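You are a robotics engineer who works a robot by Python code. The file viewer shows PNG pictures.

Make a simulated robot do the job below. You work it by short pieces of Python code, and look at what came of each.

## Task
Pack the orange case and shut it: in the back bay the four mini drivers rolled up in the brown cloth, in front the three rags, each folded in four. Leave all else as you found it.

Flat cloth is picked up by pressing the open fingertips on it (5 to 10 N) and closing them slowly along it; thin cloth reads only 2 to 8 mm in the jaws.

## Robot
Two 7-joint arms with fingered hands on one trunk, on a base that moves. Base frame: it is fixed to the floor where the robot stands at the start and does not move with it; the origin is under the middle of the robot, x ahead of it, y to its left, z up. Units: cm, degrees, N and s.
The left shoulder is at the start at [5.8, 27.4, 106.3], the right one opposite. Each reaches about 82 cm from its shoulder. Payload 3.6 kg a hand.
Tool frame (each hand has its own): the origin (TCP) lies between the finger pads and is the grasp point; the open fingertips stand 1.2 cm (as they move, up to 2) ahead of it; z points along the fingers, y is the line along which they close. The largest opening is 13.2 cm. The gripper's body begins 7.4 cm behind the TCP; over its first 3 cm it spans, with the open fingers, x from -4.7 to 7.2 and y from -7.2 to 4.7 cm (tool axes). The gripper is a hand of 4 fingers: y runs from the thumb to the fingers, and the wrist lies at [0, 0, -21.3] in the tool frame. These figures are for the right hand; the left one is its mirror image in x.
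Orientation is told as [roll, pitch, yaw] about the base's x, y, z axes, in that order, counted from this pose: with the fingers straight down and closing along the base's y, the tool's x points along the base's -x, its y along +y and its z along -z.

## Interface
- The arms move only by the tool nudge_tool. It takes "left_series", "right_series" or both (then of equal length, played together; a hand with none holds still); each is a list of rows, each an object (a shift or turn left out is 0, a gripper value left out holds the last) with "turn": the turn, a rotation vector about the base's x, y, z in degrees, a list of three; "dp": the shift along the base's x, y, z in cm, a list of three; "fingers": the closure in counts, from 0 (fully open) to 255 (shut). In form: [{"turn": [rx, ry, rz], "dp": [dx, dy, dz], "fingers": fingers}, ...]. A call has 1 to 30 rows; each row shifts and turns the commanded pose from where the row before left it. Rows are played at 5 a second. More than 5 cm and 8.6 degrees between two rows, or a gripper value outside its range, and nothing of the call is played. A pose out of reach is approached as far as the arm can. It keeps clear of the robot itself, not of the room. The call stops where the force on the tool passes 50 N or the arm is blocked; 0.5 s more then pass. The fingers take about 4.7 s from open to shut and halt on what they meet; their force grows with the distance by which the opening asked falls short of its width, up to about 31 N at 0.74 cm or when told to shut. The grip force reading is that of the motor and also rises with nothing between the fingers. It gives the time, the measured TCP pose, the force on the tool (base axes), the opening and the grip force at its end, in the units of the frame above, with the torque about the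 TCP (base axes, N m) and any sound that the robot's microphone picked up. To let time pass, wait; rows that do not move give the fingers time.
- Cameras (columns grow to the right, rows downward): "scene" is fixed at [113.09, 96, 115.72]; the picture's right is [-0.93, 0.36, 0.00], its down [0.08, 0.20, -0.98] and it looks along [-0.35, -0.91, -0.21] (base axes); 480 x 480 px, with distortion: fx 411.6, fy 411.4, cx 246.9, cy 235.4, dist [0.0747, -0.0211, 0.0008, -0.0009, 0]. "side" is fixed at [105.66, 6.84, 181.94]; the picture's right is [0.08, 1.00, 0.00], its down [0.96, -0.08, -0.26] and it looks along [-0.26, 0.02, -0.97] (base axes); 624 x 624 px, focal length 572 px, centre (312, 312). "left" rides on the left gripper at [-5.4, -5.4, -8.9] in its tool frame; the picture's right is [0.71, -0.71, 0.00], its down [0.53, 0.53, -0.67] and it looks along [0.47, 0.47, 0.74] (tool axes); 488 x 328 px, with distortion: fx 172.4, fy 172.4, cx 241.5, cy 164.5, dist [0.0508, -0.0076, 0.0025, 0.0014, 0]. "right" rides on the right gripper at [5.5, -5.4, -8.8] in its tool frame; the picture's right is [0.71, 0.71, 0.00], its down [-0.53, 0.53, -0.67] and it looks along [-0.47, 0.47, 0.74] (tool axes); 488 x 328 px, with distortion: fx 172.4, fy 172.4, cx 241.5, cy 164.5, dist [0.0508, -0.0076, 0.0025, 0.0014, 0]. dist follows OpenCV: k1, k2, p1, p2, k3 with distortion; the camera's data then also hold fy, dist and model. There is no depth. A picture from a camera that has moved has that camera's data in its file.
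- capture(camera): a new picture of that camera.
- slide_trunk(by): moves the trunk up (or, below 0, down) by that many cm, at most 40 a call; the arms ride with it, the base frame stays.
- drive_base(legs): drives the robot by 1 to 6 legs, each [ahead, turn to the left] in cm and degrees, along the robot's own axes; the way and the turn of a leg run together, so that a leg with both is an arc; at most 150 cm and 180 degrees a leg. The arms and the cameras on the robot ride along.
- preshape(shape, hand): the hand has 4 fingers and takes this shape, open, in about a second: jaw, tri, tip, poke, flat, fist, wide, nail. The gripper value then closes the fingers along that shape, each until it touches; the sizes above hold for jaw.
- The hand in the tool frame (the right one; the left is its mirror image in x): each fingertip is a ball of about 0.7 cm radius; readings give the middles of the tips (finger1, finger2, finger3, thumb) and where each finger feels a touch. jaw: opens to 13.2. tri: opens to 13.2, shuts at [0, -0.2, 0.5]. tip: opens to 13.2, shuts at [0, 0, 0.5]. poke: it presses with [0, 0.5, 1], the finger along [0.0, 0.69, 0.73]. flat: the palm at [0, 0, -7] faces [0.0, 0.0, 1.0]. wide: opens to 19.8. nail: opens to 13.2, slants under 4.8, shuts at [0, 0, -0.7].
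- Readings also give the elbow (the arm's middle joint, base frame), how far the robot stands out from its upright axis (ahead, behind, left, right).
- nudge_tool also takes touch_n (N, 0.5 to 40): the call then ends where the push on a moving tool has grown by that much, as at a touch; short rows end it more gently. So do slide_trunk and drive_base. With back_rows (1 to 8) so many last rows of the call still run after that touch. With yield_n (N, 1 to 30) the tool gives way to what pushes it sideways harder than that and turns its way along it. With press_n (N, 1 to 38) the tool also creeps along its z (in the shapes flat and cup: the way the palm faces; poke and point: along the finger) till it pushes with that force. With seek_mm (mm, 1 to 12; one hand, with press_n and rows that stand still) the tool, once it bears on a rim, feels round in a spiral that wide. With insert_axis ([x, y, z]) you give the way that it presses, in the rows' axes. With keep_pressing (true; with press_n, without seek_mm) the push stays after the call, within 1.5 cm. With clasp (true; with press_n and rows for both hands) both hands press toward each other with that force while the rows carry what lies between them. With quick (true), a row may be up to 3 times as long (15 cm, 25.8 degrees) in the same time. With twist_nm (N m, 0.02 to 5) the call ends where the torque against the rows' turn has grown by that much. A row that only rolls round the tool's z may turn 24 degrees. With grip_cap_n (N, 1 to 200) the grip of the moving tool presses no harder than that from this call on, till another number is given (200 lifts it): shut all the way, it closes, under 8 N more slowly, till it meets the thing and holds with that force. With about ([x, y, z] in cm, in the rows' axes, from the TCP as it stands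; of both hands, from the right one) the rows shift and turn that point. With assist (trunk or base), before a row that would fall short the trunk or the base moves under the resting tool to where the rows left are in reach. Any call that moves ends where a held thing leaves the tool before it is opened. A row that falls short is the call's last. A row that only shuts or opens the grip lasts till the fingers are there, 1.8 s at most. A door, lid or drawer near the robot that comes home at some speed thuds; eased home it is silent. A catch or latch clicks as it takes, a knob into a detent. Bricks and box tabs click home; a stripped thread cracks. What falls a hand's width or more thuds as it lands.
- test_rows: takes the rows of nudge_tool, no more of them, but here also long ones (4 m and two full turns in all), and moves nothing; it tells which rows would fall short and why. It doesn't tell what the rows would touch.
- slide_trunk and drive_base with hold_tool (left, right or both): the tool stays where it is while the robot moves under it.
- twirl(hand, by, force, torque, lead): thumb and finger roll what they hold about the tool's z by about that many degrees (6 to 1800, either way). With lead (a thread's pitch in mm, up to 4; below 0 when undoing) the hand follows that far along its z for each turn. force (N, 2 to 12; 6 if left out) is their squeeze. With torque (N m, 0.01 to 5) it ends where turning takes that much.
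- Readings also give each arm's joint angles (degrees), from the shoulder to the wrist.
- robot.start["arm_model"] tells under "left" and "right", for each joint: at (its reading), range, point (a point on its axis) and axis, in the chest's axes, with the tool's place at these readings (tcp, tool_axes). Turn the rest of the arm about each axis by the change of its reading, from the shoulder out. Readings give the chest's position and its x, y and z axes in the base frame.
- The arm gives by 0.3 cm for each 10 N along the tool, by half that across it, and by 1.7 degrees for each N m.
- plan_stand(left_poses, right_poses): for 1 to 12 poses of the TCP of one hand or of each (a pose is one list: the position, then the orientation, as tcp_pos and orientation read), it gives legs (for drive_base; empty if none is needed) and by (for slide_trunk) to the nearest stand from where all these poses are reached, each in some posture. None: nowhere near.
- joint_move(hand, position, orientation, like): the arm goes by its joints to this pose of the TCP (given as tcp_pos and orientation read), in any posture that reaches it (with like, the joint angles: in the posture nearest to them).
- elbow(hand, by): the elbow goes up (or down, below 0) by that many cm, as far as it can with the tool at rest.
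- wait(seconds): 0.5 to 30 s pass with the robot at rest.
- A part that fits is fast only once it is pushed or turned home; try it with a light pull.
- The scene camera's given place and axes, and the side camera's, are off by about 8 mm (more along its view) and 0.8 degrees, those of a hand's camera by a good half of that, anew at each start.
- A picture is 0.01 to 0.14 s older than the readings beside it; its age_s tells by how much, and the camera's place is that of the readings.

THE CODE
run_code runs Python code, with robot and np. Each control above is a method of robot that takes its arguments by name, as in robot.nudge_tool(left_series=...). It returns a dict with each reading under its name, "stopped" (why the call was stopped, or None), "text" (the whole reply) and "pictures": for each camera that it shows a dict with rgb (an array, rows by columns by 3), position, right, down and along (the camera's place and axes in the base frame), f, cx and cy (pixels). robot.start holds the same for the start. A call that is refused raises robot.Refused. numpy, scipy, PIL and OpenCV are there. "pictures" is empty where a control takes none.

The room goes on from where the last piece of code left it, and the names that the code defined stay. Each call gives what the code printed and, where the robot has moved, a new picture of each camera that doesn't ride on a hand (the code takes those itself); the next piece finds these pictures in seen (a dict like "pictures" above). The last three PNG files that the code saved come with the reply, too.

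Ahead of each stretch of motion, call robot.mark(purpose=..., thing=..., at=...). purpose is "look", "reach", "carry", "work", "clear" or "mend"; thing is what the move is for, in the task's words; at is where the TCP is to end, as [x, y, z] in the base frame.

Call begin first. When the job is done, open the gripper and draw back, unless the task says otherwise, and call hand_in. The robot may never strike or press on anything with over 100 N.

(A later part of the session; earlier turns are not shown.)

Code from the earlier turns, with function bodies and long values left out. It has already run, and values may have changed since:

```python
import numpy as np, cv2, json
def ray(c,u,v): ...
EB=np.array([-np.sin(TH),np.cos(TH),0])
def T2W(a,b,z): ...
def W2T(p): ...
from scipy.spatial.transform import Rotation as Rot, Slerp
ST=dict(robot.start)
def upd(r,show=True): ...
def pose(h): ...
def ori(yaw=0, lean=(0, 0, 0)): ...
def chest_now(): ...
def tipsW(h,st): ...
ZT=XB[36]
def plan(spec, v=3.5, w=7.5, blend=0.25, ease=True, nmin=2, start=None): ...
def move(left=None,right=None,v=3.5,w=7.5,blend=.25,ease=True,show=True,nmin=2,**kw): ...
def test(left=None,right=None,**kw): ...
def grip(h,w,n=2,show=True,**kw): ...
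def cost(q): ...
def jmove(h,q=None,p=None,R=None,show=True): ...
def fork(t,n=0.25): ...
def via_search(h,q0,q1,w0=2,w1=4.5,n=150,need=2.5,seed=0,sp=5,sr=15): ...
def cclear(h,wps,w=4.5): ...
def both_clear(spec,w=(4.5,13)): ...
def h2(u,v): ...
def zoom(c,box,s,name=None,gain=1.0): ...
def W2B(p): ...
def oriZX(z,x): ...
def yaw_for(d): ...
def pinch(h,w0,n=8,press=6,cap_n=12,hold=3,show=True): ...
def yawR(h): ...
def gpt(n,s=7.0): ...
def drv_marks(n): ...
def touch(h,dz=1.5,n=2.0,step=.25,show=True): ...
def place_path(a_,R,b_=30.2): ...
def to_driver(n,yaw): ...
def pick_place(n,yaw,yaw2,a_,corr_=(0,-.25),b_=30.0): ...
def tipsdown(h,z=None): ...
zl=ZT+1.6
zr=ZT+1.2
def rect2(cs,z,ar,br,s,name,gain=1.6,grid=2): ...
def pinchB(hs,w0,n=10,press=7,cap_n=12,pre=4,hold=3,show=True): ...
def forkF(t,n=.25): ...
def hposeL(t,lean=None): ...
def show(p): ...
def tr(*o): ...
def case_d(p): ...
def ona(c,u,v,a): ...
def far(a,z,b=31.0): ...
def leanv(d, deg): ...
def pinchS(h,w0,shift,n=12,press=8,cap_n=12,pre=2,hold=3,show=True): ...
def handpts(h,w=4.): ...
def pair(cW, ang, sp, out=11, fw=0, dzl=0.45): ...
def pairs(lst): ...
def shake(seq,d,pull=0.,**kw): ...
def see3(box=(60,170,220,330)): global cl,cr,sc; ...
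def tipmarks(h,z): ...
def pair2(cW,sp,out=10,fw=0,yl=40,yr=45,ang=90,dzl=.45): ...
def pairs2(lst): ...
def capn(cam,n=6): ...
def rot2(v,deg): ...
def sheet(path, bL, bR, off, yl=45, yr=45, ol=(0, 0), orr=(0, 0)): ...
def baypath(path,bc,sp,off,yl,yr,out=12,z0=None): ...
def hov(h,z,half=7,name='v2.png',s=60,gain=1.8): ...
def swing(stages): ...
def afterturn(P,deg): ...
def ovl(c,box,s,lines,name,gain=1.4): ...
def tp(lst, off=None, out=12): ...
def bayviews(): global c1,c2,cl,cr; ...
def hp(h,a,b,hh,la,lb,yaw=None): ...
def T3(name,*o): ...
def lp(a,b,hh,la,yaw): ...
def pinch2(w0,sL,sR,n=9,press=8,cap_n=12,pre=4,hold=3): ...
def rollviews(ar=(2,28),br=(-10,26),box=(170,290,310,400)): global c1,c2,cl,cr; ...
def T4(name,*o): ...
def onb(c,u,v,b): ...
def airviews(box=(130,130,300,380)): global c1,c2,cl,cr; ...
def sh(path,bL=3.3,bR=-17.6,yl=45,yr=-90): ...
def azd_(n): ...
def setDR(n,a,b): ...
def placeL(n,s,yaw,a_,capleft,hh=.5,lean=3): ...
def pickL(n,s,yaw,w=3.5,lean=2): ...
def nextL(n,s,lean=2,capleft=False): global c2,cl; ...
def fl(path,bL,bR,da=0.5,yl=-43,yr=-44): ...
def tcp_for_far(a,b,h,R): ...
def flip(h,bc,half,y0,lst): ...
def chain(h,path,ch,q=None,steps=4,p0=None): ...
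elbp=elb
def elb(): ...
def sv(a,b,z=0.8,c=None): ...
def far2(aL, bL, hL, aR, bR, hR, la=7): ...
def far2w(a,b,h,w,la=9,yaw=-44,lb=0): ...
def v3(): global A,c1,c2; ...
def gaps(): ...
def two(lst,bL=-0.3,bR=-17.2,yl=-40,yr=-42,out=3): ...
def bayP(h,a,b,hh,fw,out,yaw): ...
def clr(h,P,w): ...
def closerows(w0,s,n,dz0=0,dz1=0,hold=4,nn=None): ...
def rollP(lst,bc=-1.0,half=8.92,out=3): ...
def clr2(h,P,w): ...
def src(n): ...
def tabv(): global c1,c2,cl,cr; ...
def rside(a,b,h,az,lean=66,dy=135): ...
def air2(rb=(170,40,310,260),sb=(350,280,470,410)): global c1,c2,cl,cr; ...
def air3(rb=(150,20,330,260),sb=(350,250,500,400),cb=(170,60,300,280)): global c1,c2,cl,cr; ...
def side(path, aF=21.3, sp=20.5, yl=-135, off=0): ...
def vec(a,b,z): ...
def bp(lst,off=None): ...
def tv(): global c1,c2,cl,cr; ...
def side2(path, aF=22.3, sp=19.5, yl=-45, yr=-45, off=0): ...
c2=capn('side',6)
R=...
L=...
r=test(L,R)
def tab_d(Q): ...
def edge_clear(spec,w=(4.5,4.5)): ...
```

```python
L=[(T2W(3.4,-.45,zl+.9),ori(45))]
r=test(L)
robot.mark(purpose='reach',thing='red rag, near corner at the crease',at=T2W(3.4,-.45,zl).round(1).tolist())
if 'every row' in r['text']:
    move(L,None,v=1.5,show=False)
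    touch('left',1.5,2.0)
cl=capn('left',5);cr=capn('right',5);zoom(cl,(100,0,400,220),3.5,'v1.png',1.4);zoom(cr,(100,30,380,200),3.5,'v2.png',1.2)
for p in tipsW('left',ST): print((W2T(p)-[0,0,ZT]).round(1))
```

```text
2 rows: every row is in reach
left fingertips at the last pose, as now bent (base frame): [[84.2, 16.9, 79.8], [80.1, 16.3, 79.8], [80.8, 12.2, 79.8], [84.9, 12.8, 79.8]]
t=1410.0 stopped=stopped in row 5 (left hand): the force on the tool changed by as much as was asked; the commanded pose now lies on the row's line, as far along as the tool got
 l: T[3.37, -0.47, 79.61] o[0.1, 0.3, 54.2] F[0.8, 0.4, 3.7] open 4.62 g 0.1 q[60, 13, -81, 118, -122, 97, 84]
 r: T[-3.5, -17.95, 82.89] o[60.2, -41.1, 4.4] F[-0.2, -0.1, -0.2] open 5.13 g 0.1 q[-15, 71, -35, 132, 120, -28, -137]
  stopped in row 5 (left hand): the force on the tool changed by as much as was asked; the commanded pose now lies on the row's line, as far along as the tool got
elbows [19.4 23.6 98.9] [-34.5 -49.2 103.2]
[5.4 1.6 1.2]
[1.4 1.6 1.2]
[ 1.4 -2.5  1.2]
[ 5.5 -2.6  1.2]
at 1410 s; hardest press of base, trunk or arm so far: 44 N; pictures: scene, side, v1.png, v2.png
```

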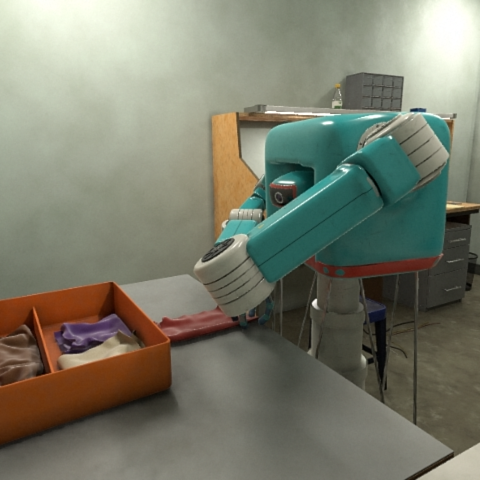

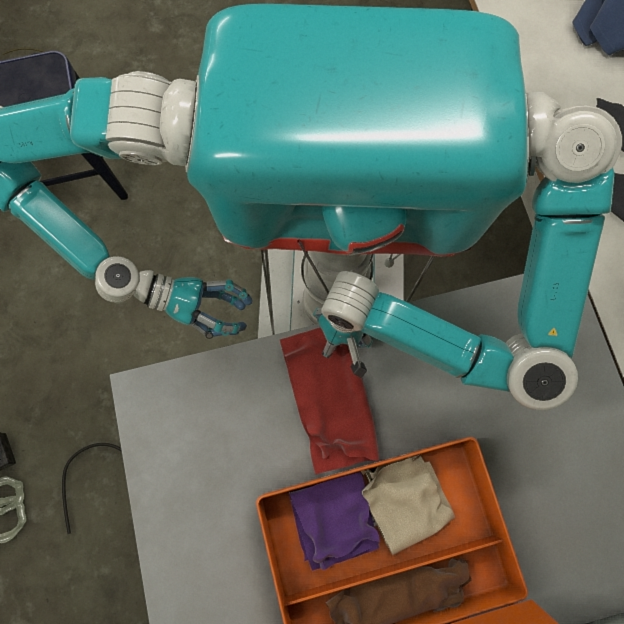

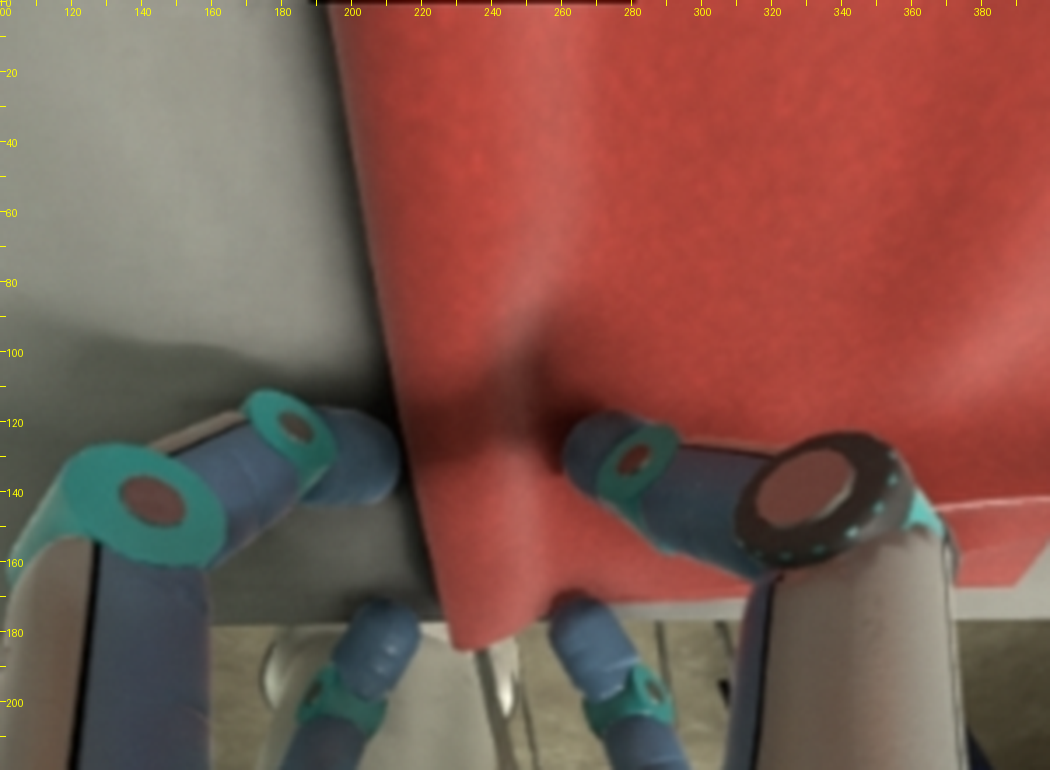

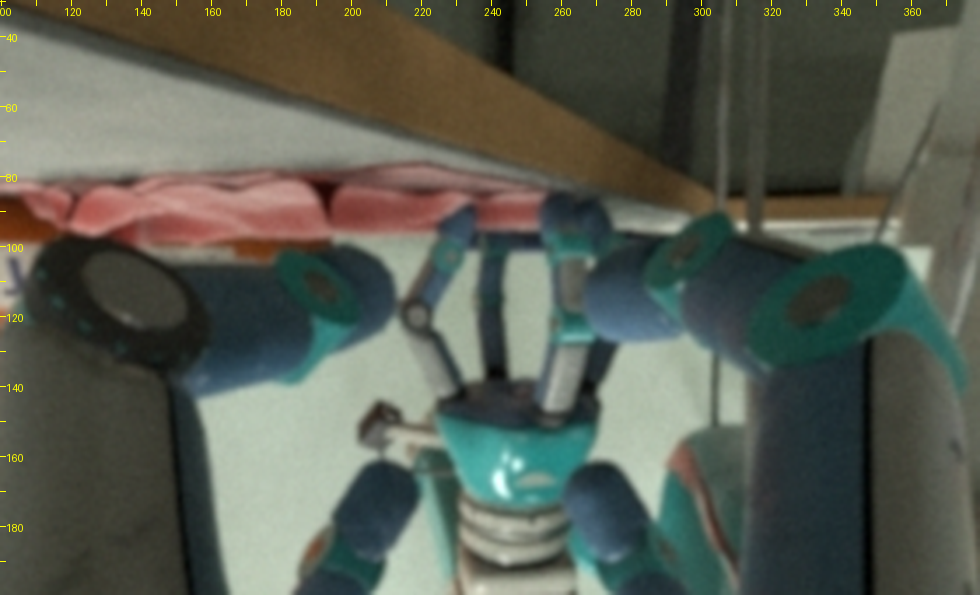

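```python
pinchS('left',4.6,(-0.3,-0.7),n=14,cap_n=13,press=7,pre=2);gaps()
cl=capn('left',5);cr=capn('right',5);c2=capn('side',6);zoom(cl,(100,0,440,220),3.2,'v1.png',1.4);zoom(cr,(100,30,380,200),3.5,'v2.png',1.2);rect2([c2],ZT+.5,(-6,29),(-20,8),30,'v3.png',1.6)
```

```text
t=1416.3 stopped=None
 l: T[3.0, -1.16, 79.31] o[0.0, 0.2, 54.1] F[0.8, 1.6, 7.0] open 1.84 g 13.0 q[60, 12, -82, 116, -122, 97, 84]
 r: T[-3.51, -17.95, 82.89] o[60.2, -41.1, 4.5] F[-0.2, -0.3, -0.1] open 5.13 g 0.0 q[-15, 71, -35, 132, 120, -28, -137]
  left_mean force: [0.98, 1.65, 6.87]
  right_mean force: [-0.18, -0.22, -0.1]
elbows [19.  22.9 98.7] [-34.5 -49.4 103.2]
left opposite tips 1.73 1.92 open 1.84
right opposite tips 6.35 6.41 open 5.13
at 1416 s; hardest press of base, trunk or arm so far: 44 N; pictures: scene, side, v1.png, v2.png, v3.png
```

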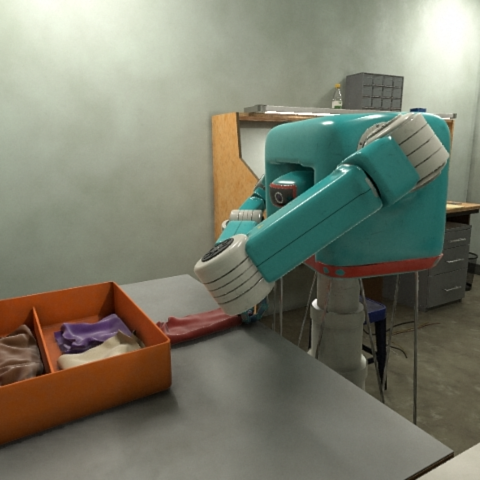

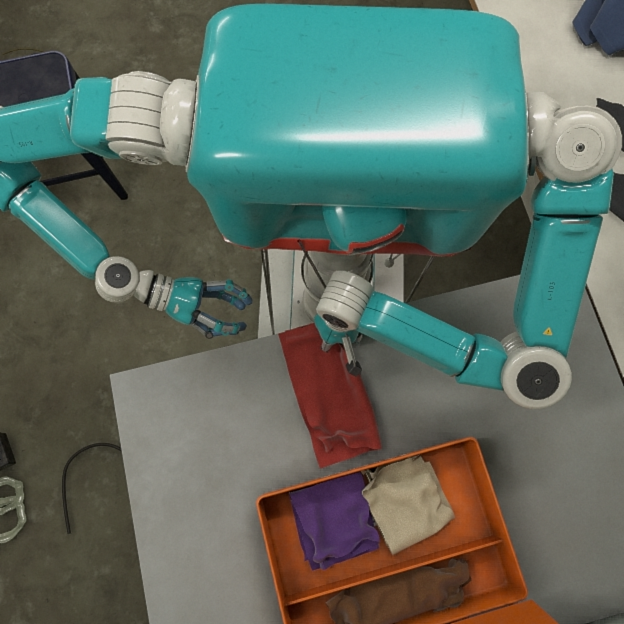

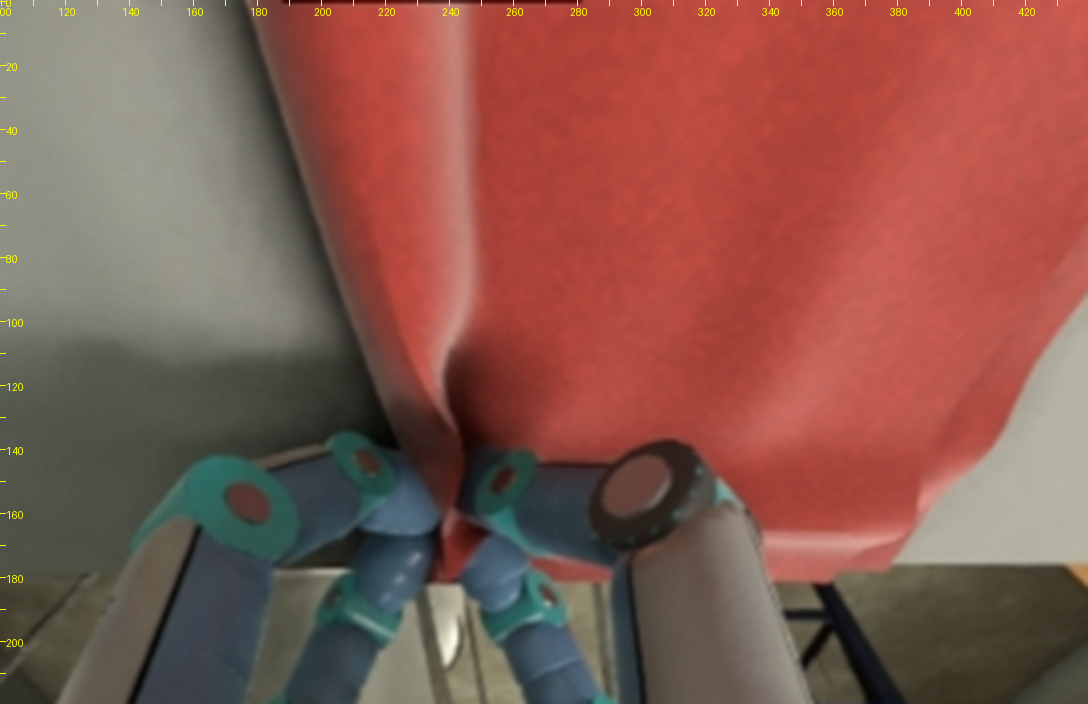

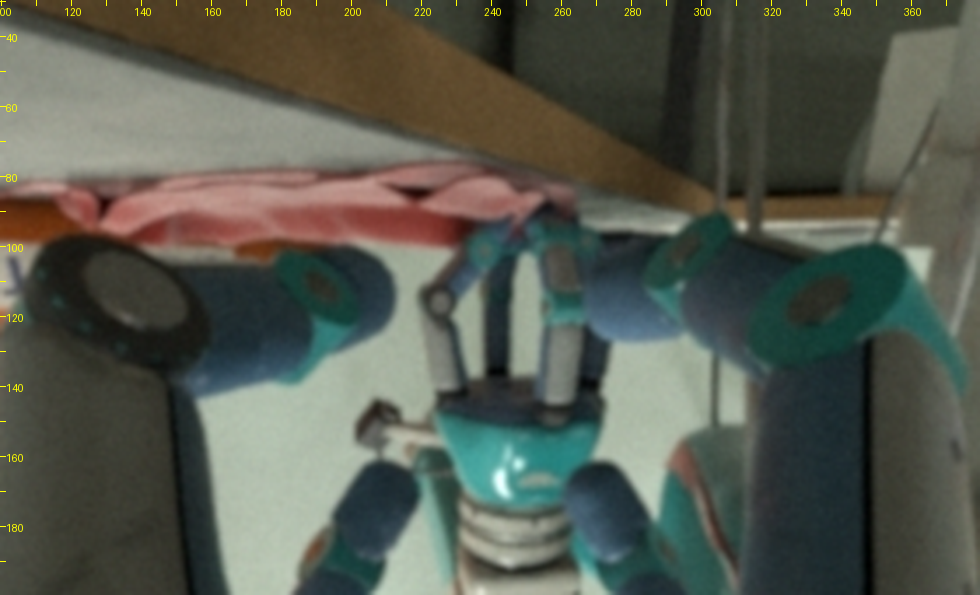

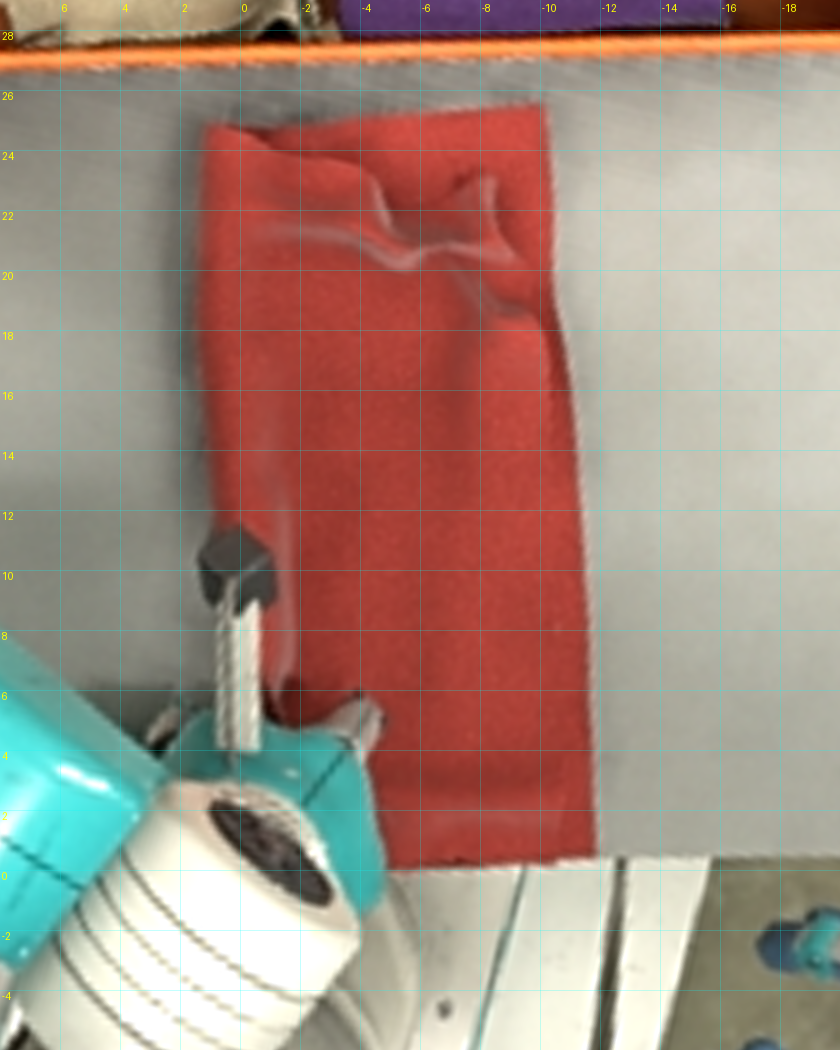

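```python
ch=chest_now()
L=[(T2W(2.7,-1.1,zl+.7),ori(45,leanv((1,.4),3))),(T2W(-2.4,0.1,zl+1.0),ori(45,leanv((1,.4),30)))]
for q,e1,e2,_ in chain('left',L,ch,p0=pose('left')): print(q.round(0),round(e1,1),round(e2,1),elbp('left',q,ch))
edge_clear({'left':L},(1.8,5));r=test(L)
```

```text
[  59.   13.  -80.  117. -120.   96.   83.] 0.0 0.0 [19. 24. 21.]
[  46.   22.  -73.  121. -110.   80.   70.] 0.0 0.0 [17. 31. 17.]
left table clearance [0.5 0.9 0.9 0.9 1.6 1.9]
6 rows: every row is in reach
left fingertips at the last pose, as now bent (base frame): [[77.0, 14.8, 79.8], [75.9, 14.7, 80.3], [76.2, 13.5, 80.5], [77.4, 13.5, 79.9]]
at 1416 s; hardest press of base, trunk or arm so far: 44 N; pictures: scene, side
```

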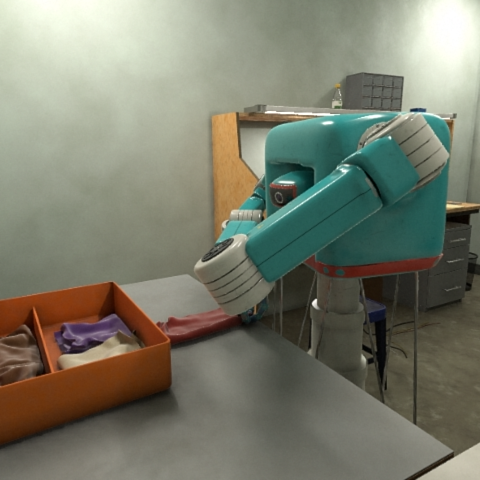

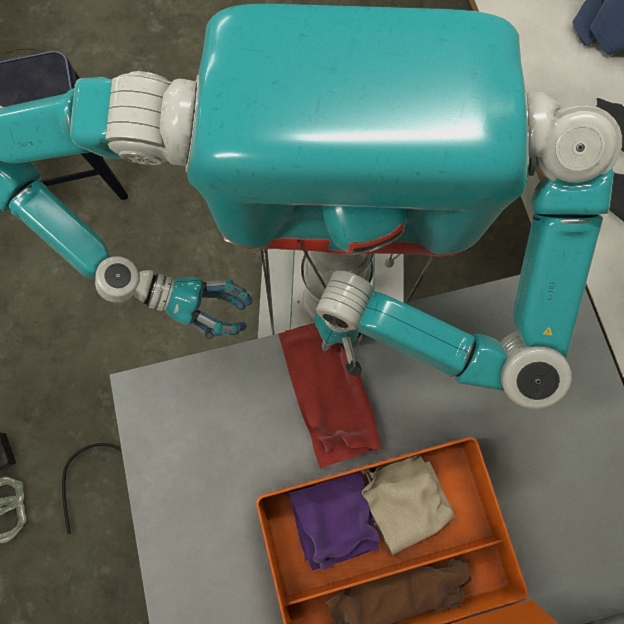

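```python
robot.mark(purpose='work',thing='red rag: draw its end over the table edge',at=L[-1][0].round(1).tolist())
move(L,None,v=0.9,w=4);gaps()
cl=capn('left',5);cr=capn('right',5);c2=capn('side',6);zoom(cl,(100,0,440,260),3.2,'v1.png',1.4);zoom(cr,(100,20,380,200),3.5,'v2.png',1.2);rect2([c2],ZT+.5,(-9,27),(-20,8),30,'v3.png',1.6)
```

```text
t=1418.8 stopped=None
 l: T[-2.45, 0.09, 80.27] o[12.5, 26.9, 57.0] F[1.0, 0.3, 2.1] open 1.84 g 12.9 q[47, 22, -74, 121, -110, 80, 70]
 r: T[-3.5, -17.96, 82.89] o[60.2, -41.1, 4.4] F[-0.2, -0.3, -0.1] open 5.13 g 0.1 q[-15, 71, -35, 132, 120, -28, -137]
elbows [17.4 30.7 94.7] [-34.5 -49.4 103.2]
left opposite tips 1.73 1.92 open 1.84
right opposite tips 6.35 6.41 open 5.13
at 1419 s; hardest press of base, trunk or arm so far: 44 N; pictures: scene, side, v1.png, v2.png, v3.png
```

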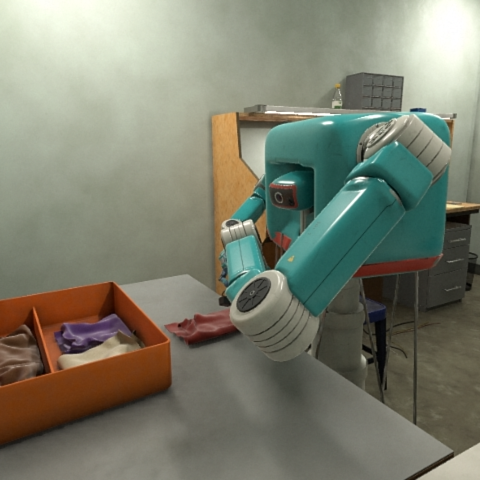

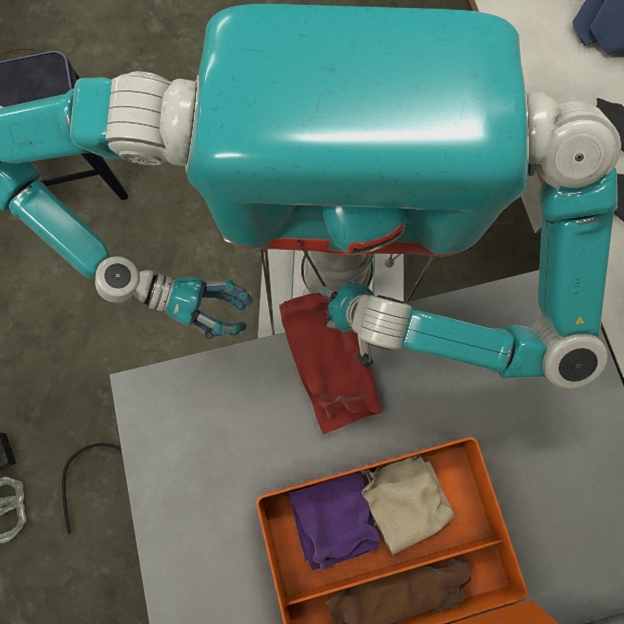

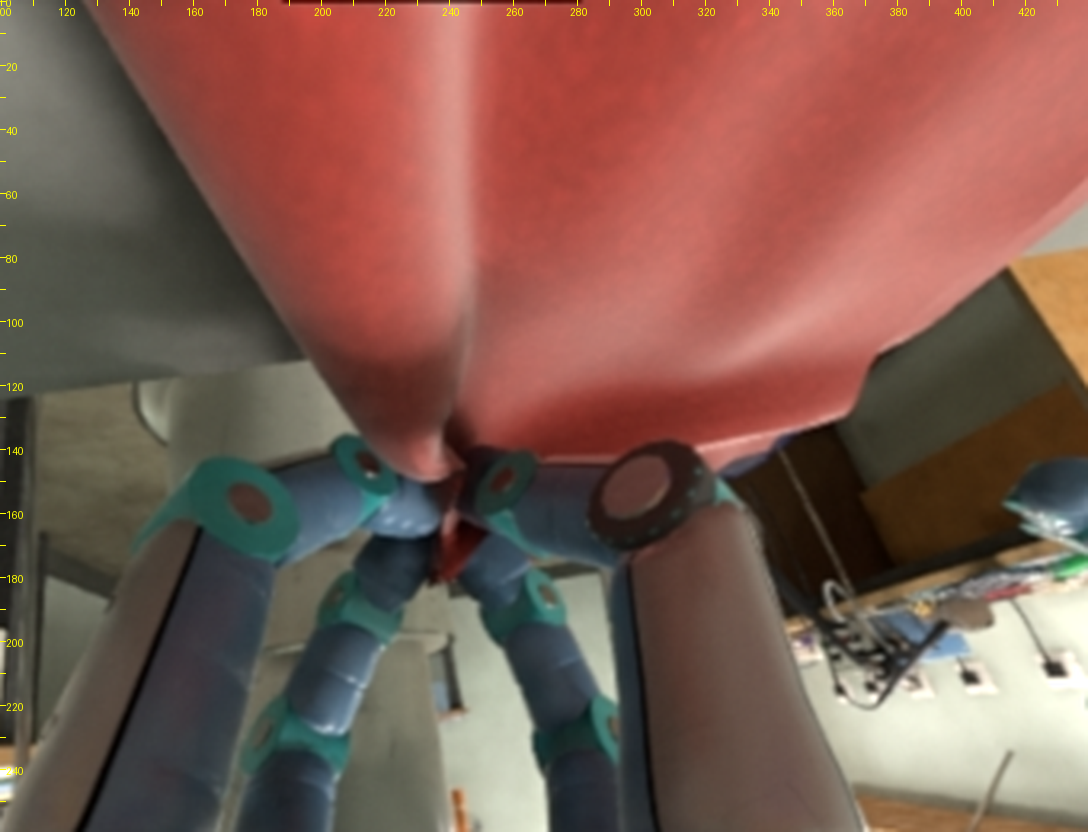

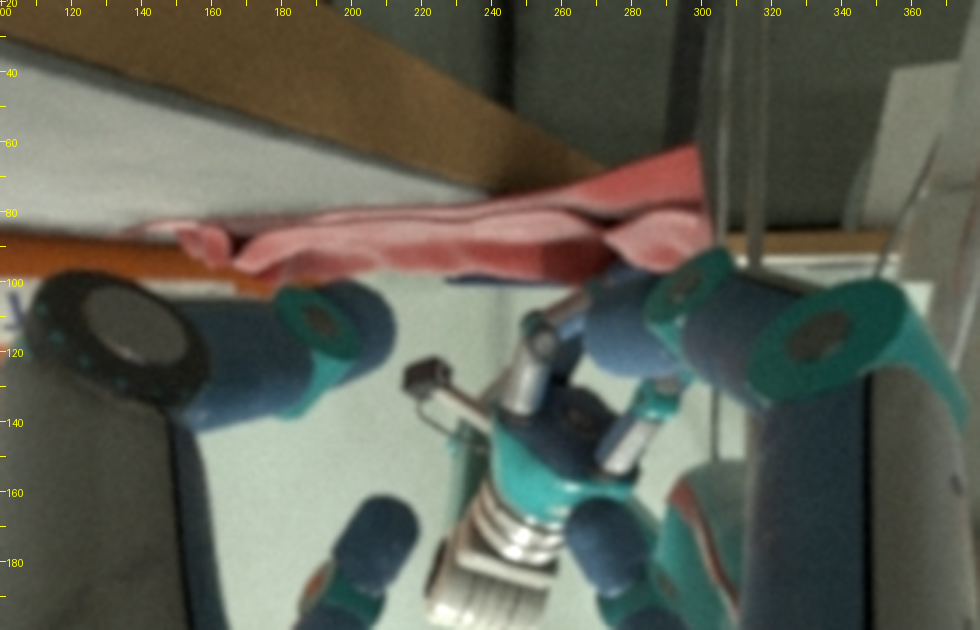

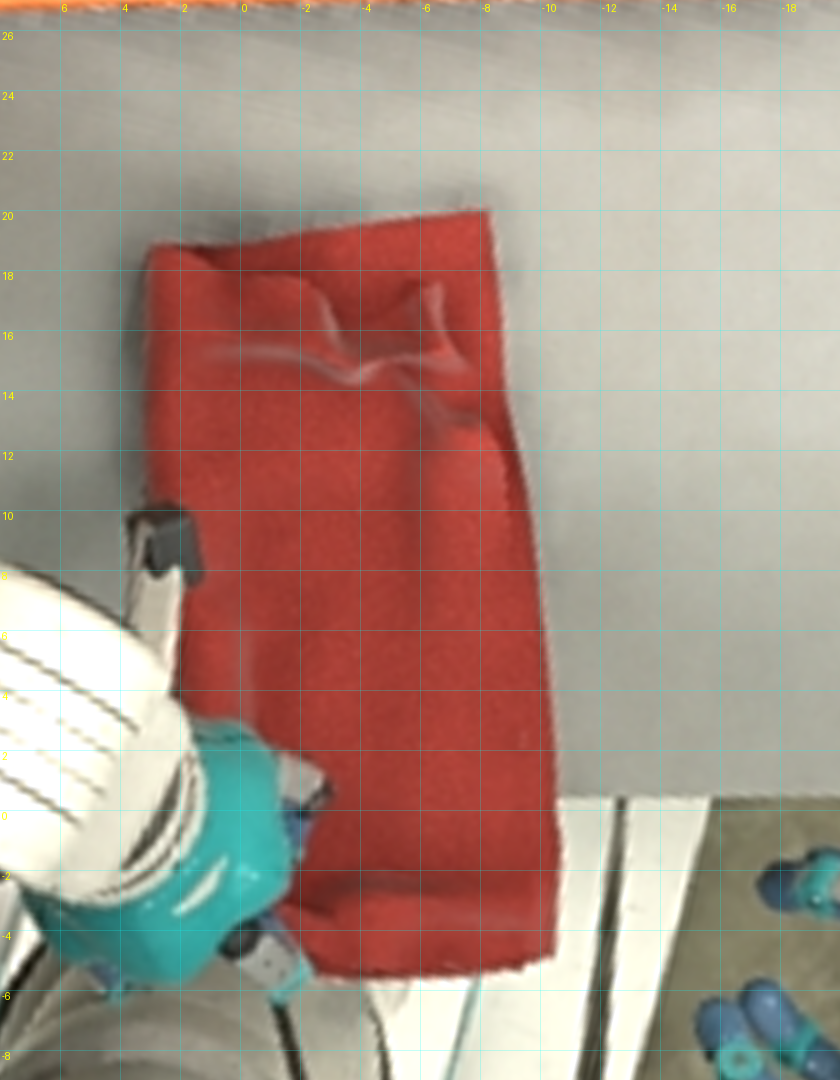

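```python
def onb(c,u,v,b):
    d=ray(c,u,v);d=d[1] if isinstance(d,tuple) else d;o=np.array(c['position']);t=(b-W2T(o)[1])/(EB@d);return (W2T(o+t*d)-[0,0,ZT]).round(1)
for nm,(u,v) in dict(botc=(298,61),b1=(270,70),b2=(245,76),topc=(301,83),t1=(290,80),t2=(273,86),t3=(258,80),t4=(240,79),ridge=(290,97)).items(): print(nm,onb(cr,u,v,-10.5))
print((W2T(cr['position'])-[0,0,ZT]).round(1))
for az,ln,a,b,h in((-115,80,-3.0,-8.7,.4),(-110,75,-3.0,-8.7,.4),(-105,75,-3.2,-8.7,.4),(-120,78,-3.0,-8.7,.4),(-115,76,-3.2,-8.7,.5)):
    p,Rr=rside(a,b,h,az,ln)
    for w in(4.4,3.6,1.6):
        H=handpts('right',w);Q=np.array([W2T(p+Rr@x[:3])-[0,0,ZT] for x in H]);dd=tab_d(Q)-H[:,3];print(az,ln,w,'clear',dd.min().round(1),Q[dd.argmin()].round(1),end=' | ')
    print([tuple((W2T(p+Rr@np.array(t))-[0,0,ZT]).round(1).tolist()) for t in([2.9,0,.5],[0,2.9,.5],[-2.9,0,.5],[0,-2.9,.5])])
```

```text
botc [ -5.3 -10.5  -1.4]
b1 [ -2.9 -10.5  -0.9]
b2 [ -0.4 -10.5  -0.5]
topc [ -5.7 -10.5   0.3]
t1 [ -4.8 -10.5   0. ]
t2 [ -3.3 -10.5   0.5]
t3 [ -1.8 -10.5  -0.1]
t4 [  0.1 -10.5  -0.2]
ridge [ -4.9 -10.5   1.4]
[ -8.1 -27.8   1.7]
-115 80 4.4 clear 0.9 [-1.1 -9.4 -1.7] | -115 80 3.6 clear 1.1 [-1.3 -9.3 -1.4] | -115 80 1.6 clear 1.7 [ -2.2 -13.1  -1.6] | [(-4.8, -7.7, -1.7), (-4.5, -7.1, 2.3), (-0.8, -8.8, 2.3), (-1.1, -9.4, -1.7)]
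-110 75 4.4 clear 0.9 [-1.1 -9.4 -1.7] | -110 75 3.6 clear 1.1 [-1.3 -9.3 -1.4] | -110 75 1.6 clear 1.3 [ -1.8 -13.1  -1.3] | [(-4.9, -8.0, -1.7), (-4.6, -7.0, 2.3), (-0.7, -8.4, 2.3), (-1.1, -9.4, -1.7)]
-105 75 4.4 clear 0.9 [ -1.4 -13.2  -1.6] | -105 75 3.6 clear 0.9 [ -1.4 -13.1  -1.5] | -105 75 1.6 clear 1.2 [ -1.7 -13.   -1.3] | [(-5.2, -8.2, -1.7), (-4.9, -7.2, 2.3), (-1.0, -8.3, 2.3), (-1.2, -9.3, -1.7)]
-120 78 4.4 clear 1.0 [-1.2 -9.7 -1.7] | -120 78 3.6 clear 1.2 [-1.4 -9.5 -1.4] | -120 78 1.6 clear 1.7 [-1.9 -9.  -0.7] | [(-4.7, -7.6, -1.7), (-4.3, -6.9, 2.3), (-0.8, -8.9, 2.3), (-1.2, -9.7, -1.7)]
-115 76 4.4 clear 1.1 [-1.3 -9.6 -1.6] | -115 76 3.6 clear 1.4 [-1.6 -9.4 -1.3] | -115 76 1.6 clear 1.9 [ -2.4 -13.2  -1.2] | [(-5.1, -7.8, -1.6), (-4.6, -6.9, 2.4), (-0.9, -8.7, 2.4), (-1.3, -9.6, -1.6)]
at 1419 s; hardest press of base, trunk or arm so far: 44 N; pictures: none, as the robot has not moved
```

```python
az,ln=-116,77
R=[rside(-5.0,-15,.9,az,ln-2),rside(-4.5,-12.3,.3,az,ln),rside(-3.2,-8.7,.3,az,ln)]
edge_clear({'right':R},(1.8,5.1));both_clear({'right':R},(1.8,5.1))
for q,e1,e2,_ in chain('right',R,chest_now(),p0=pose('right')): print(q.round(0),round(e1,1),round(e2,1),elbp('right',q,ch))
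r=test(None,R)
robot.mark(purpose='reach',thing='red rag, near open corner (both layers)',at=R[-1][0].round(1).tolist())
if 'every row' in r['text']: move(None,R,v=1.2,w=4,touch_n=4)
cl=capn('left',5);cr=capn('right',5);c2=capn('side',6);zoom(cl,(100,0,440,260),3.2,'v1.png',1.4);zoom(cr,(100,20,380,220),3.5,'v2.png',1.2);rect2([c2],ZT+.5,(-9,27),(-20,8),30,'v3.png',1.6)
```

```text
right table clearance [2.4 2.2 2.5 1.9 1.2 0.9]
min hands, caseL, caseR, tableL, tableR [ 4.5 15.9 27.4  0.5 -7.6]
[ -20.   57.  -36.  123.  124.  -34. -152.] 0.0 0.0 [-37. -45.  20.]
[ -18.   53.  -40.  121.  121.  -33. -152.] 0.0 0.0 [-37. -43.  18.]
[ -13.   50.  -47.  122.  114.  -26. -145.] 0.0 0.0 [-34. -43.  16.]
6 rows: every row is in reach
right fingertips at the last pose, as now bent (base frame): [[75.1, 6.0, 75.8], [75.4, 7.0, 80.2], [79.7, 5.7, 80.2], [79.4, 4.7, 75.8]]
t=1424.9 stopped=None
 l: T[-2.43, 0.08, 80.26] o[12.5, 26.9, 57.0] F[1.0, 0.2, 2.1] open 1.84 g 13.4 q[47, 22, -74, 121, -110, 80, 70]
 r: T[-3.16, -8.73, 78.17] o[71.8, -43.6, -4.2] F[-0.2, -0.3, -0.1] open 5.13 g 0.1 q[-14, 50, -46, 123, 113, -26, -144]
elbows [17.3 30.7 94.7] [-34.6 -42.7  93.6]
at 1425 s; hardest press of base, trunk or arm so far: 44 N; pictures: scene, side, v1.png, v2.png, v3.png
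```

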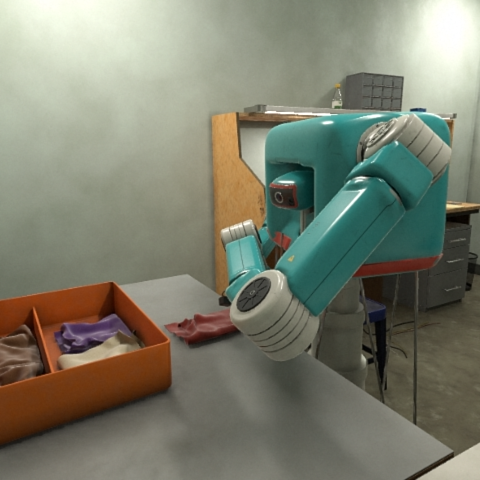

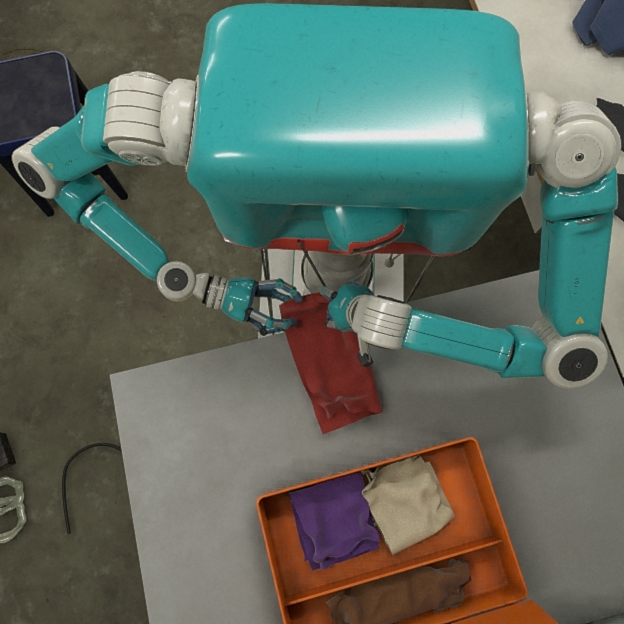

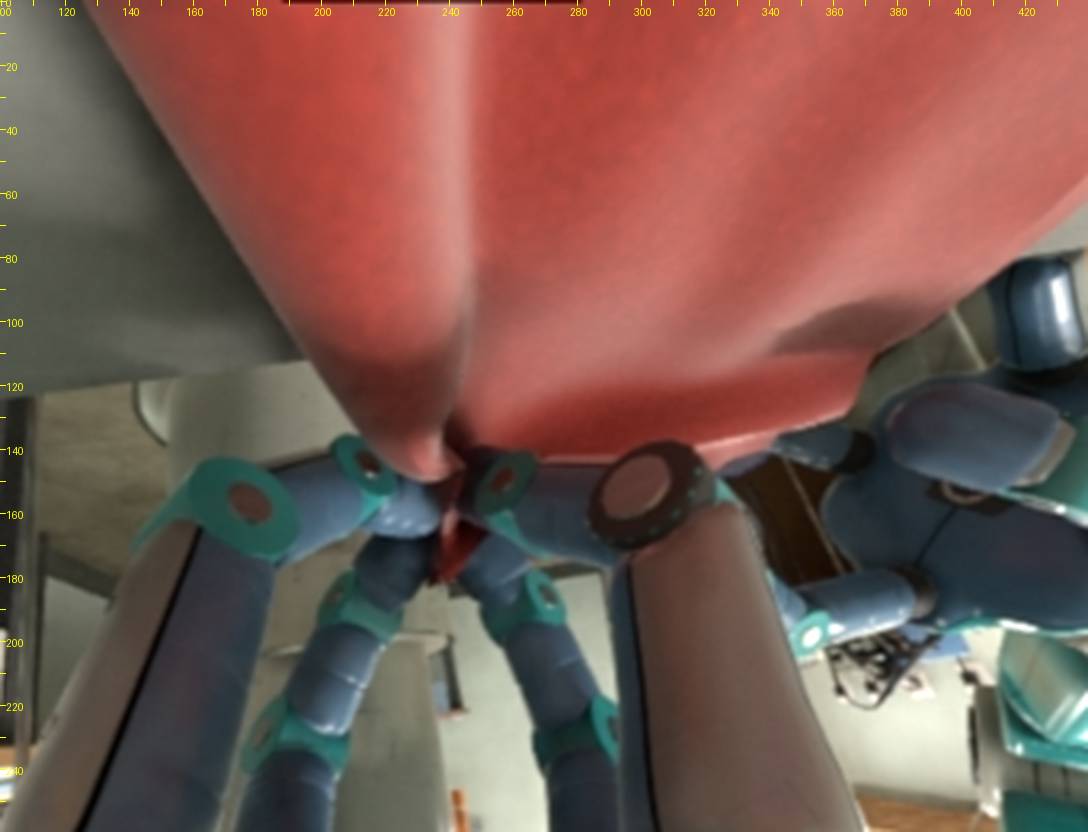

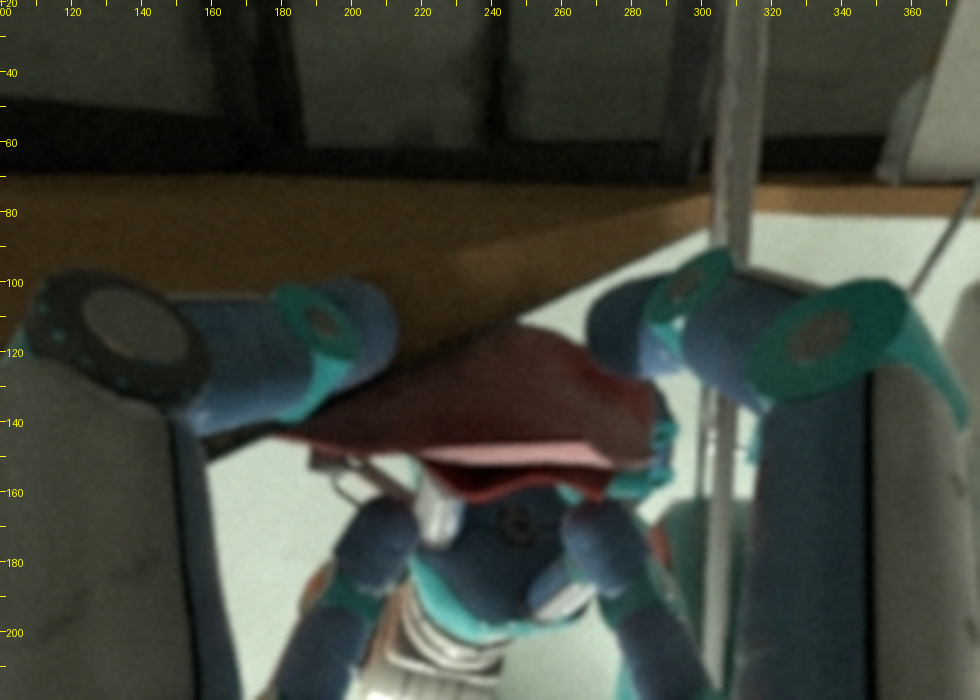

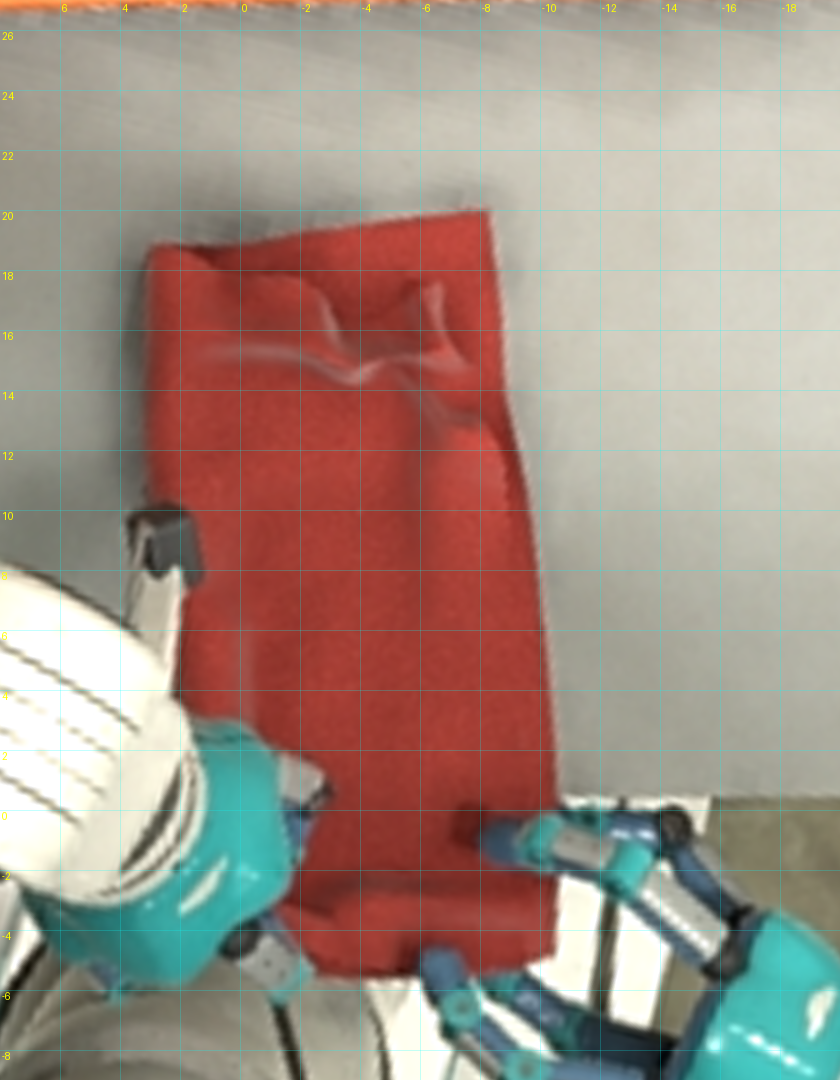

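```python
upd(robot.nudge_tool(right_series=closerows(5.1,(0.5,-0.1),14,dz1=.2),grip_cap_n=13));gaps()
cl=capn('left',5);cr=capn('right',5);c2=capn('side',6);zoom(cl,(100,0,440,260),3.2,'v1.png',1.4);zoom(cr,(140,60,340,220),5,'v2.png',1.5);rect2([c2],ZT+.5,(-9,27),(-20,8),30,'v3.png',1.6)
```

```text
t=1429.9 stopped=None
 l: T[-2.42, 0.07, 80.26] o[12.5, 26.9, 57.0] F[1.1, 0.0, 2.0] open 1.84 g 13.2 q[47, 22, -74, 121, -110, 80, 70]
 r: T[-2.66, -8.83, 78.3] o[71.8, -43.6, -4.2] F[-0.5, -0.1, -0.2] open 1.73 g 13.0 q[-12, 51, -47, 123, 113, -26, -144]
  left_mean force: [1.03, 0.02, 1.99]
  right_mean force: [-0.45, -0.06, -0.14]
elbows [17.4 30.7 94.7] [-33.8 -43.1  93.7]
left opposite tips 1.73 1.92 open 1.84
right opposite tips 1.61 1.75 open 1.73
at 1430 s; hardest press of base, trunk or arm so far: 44 N; pictures: scene, side, v1.png, v2.png, v3.png
```

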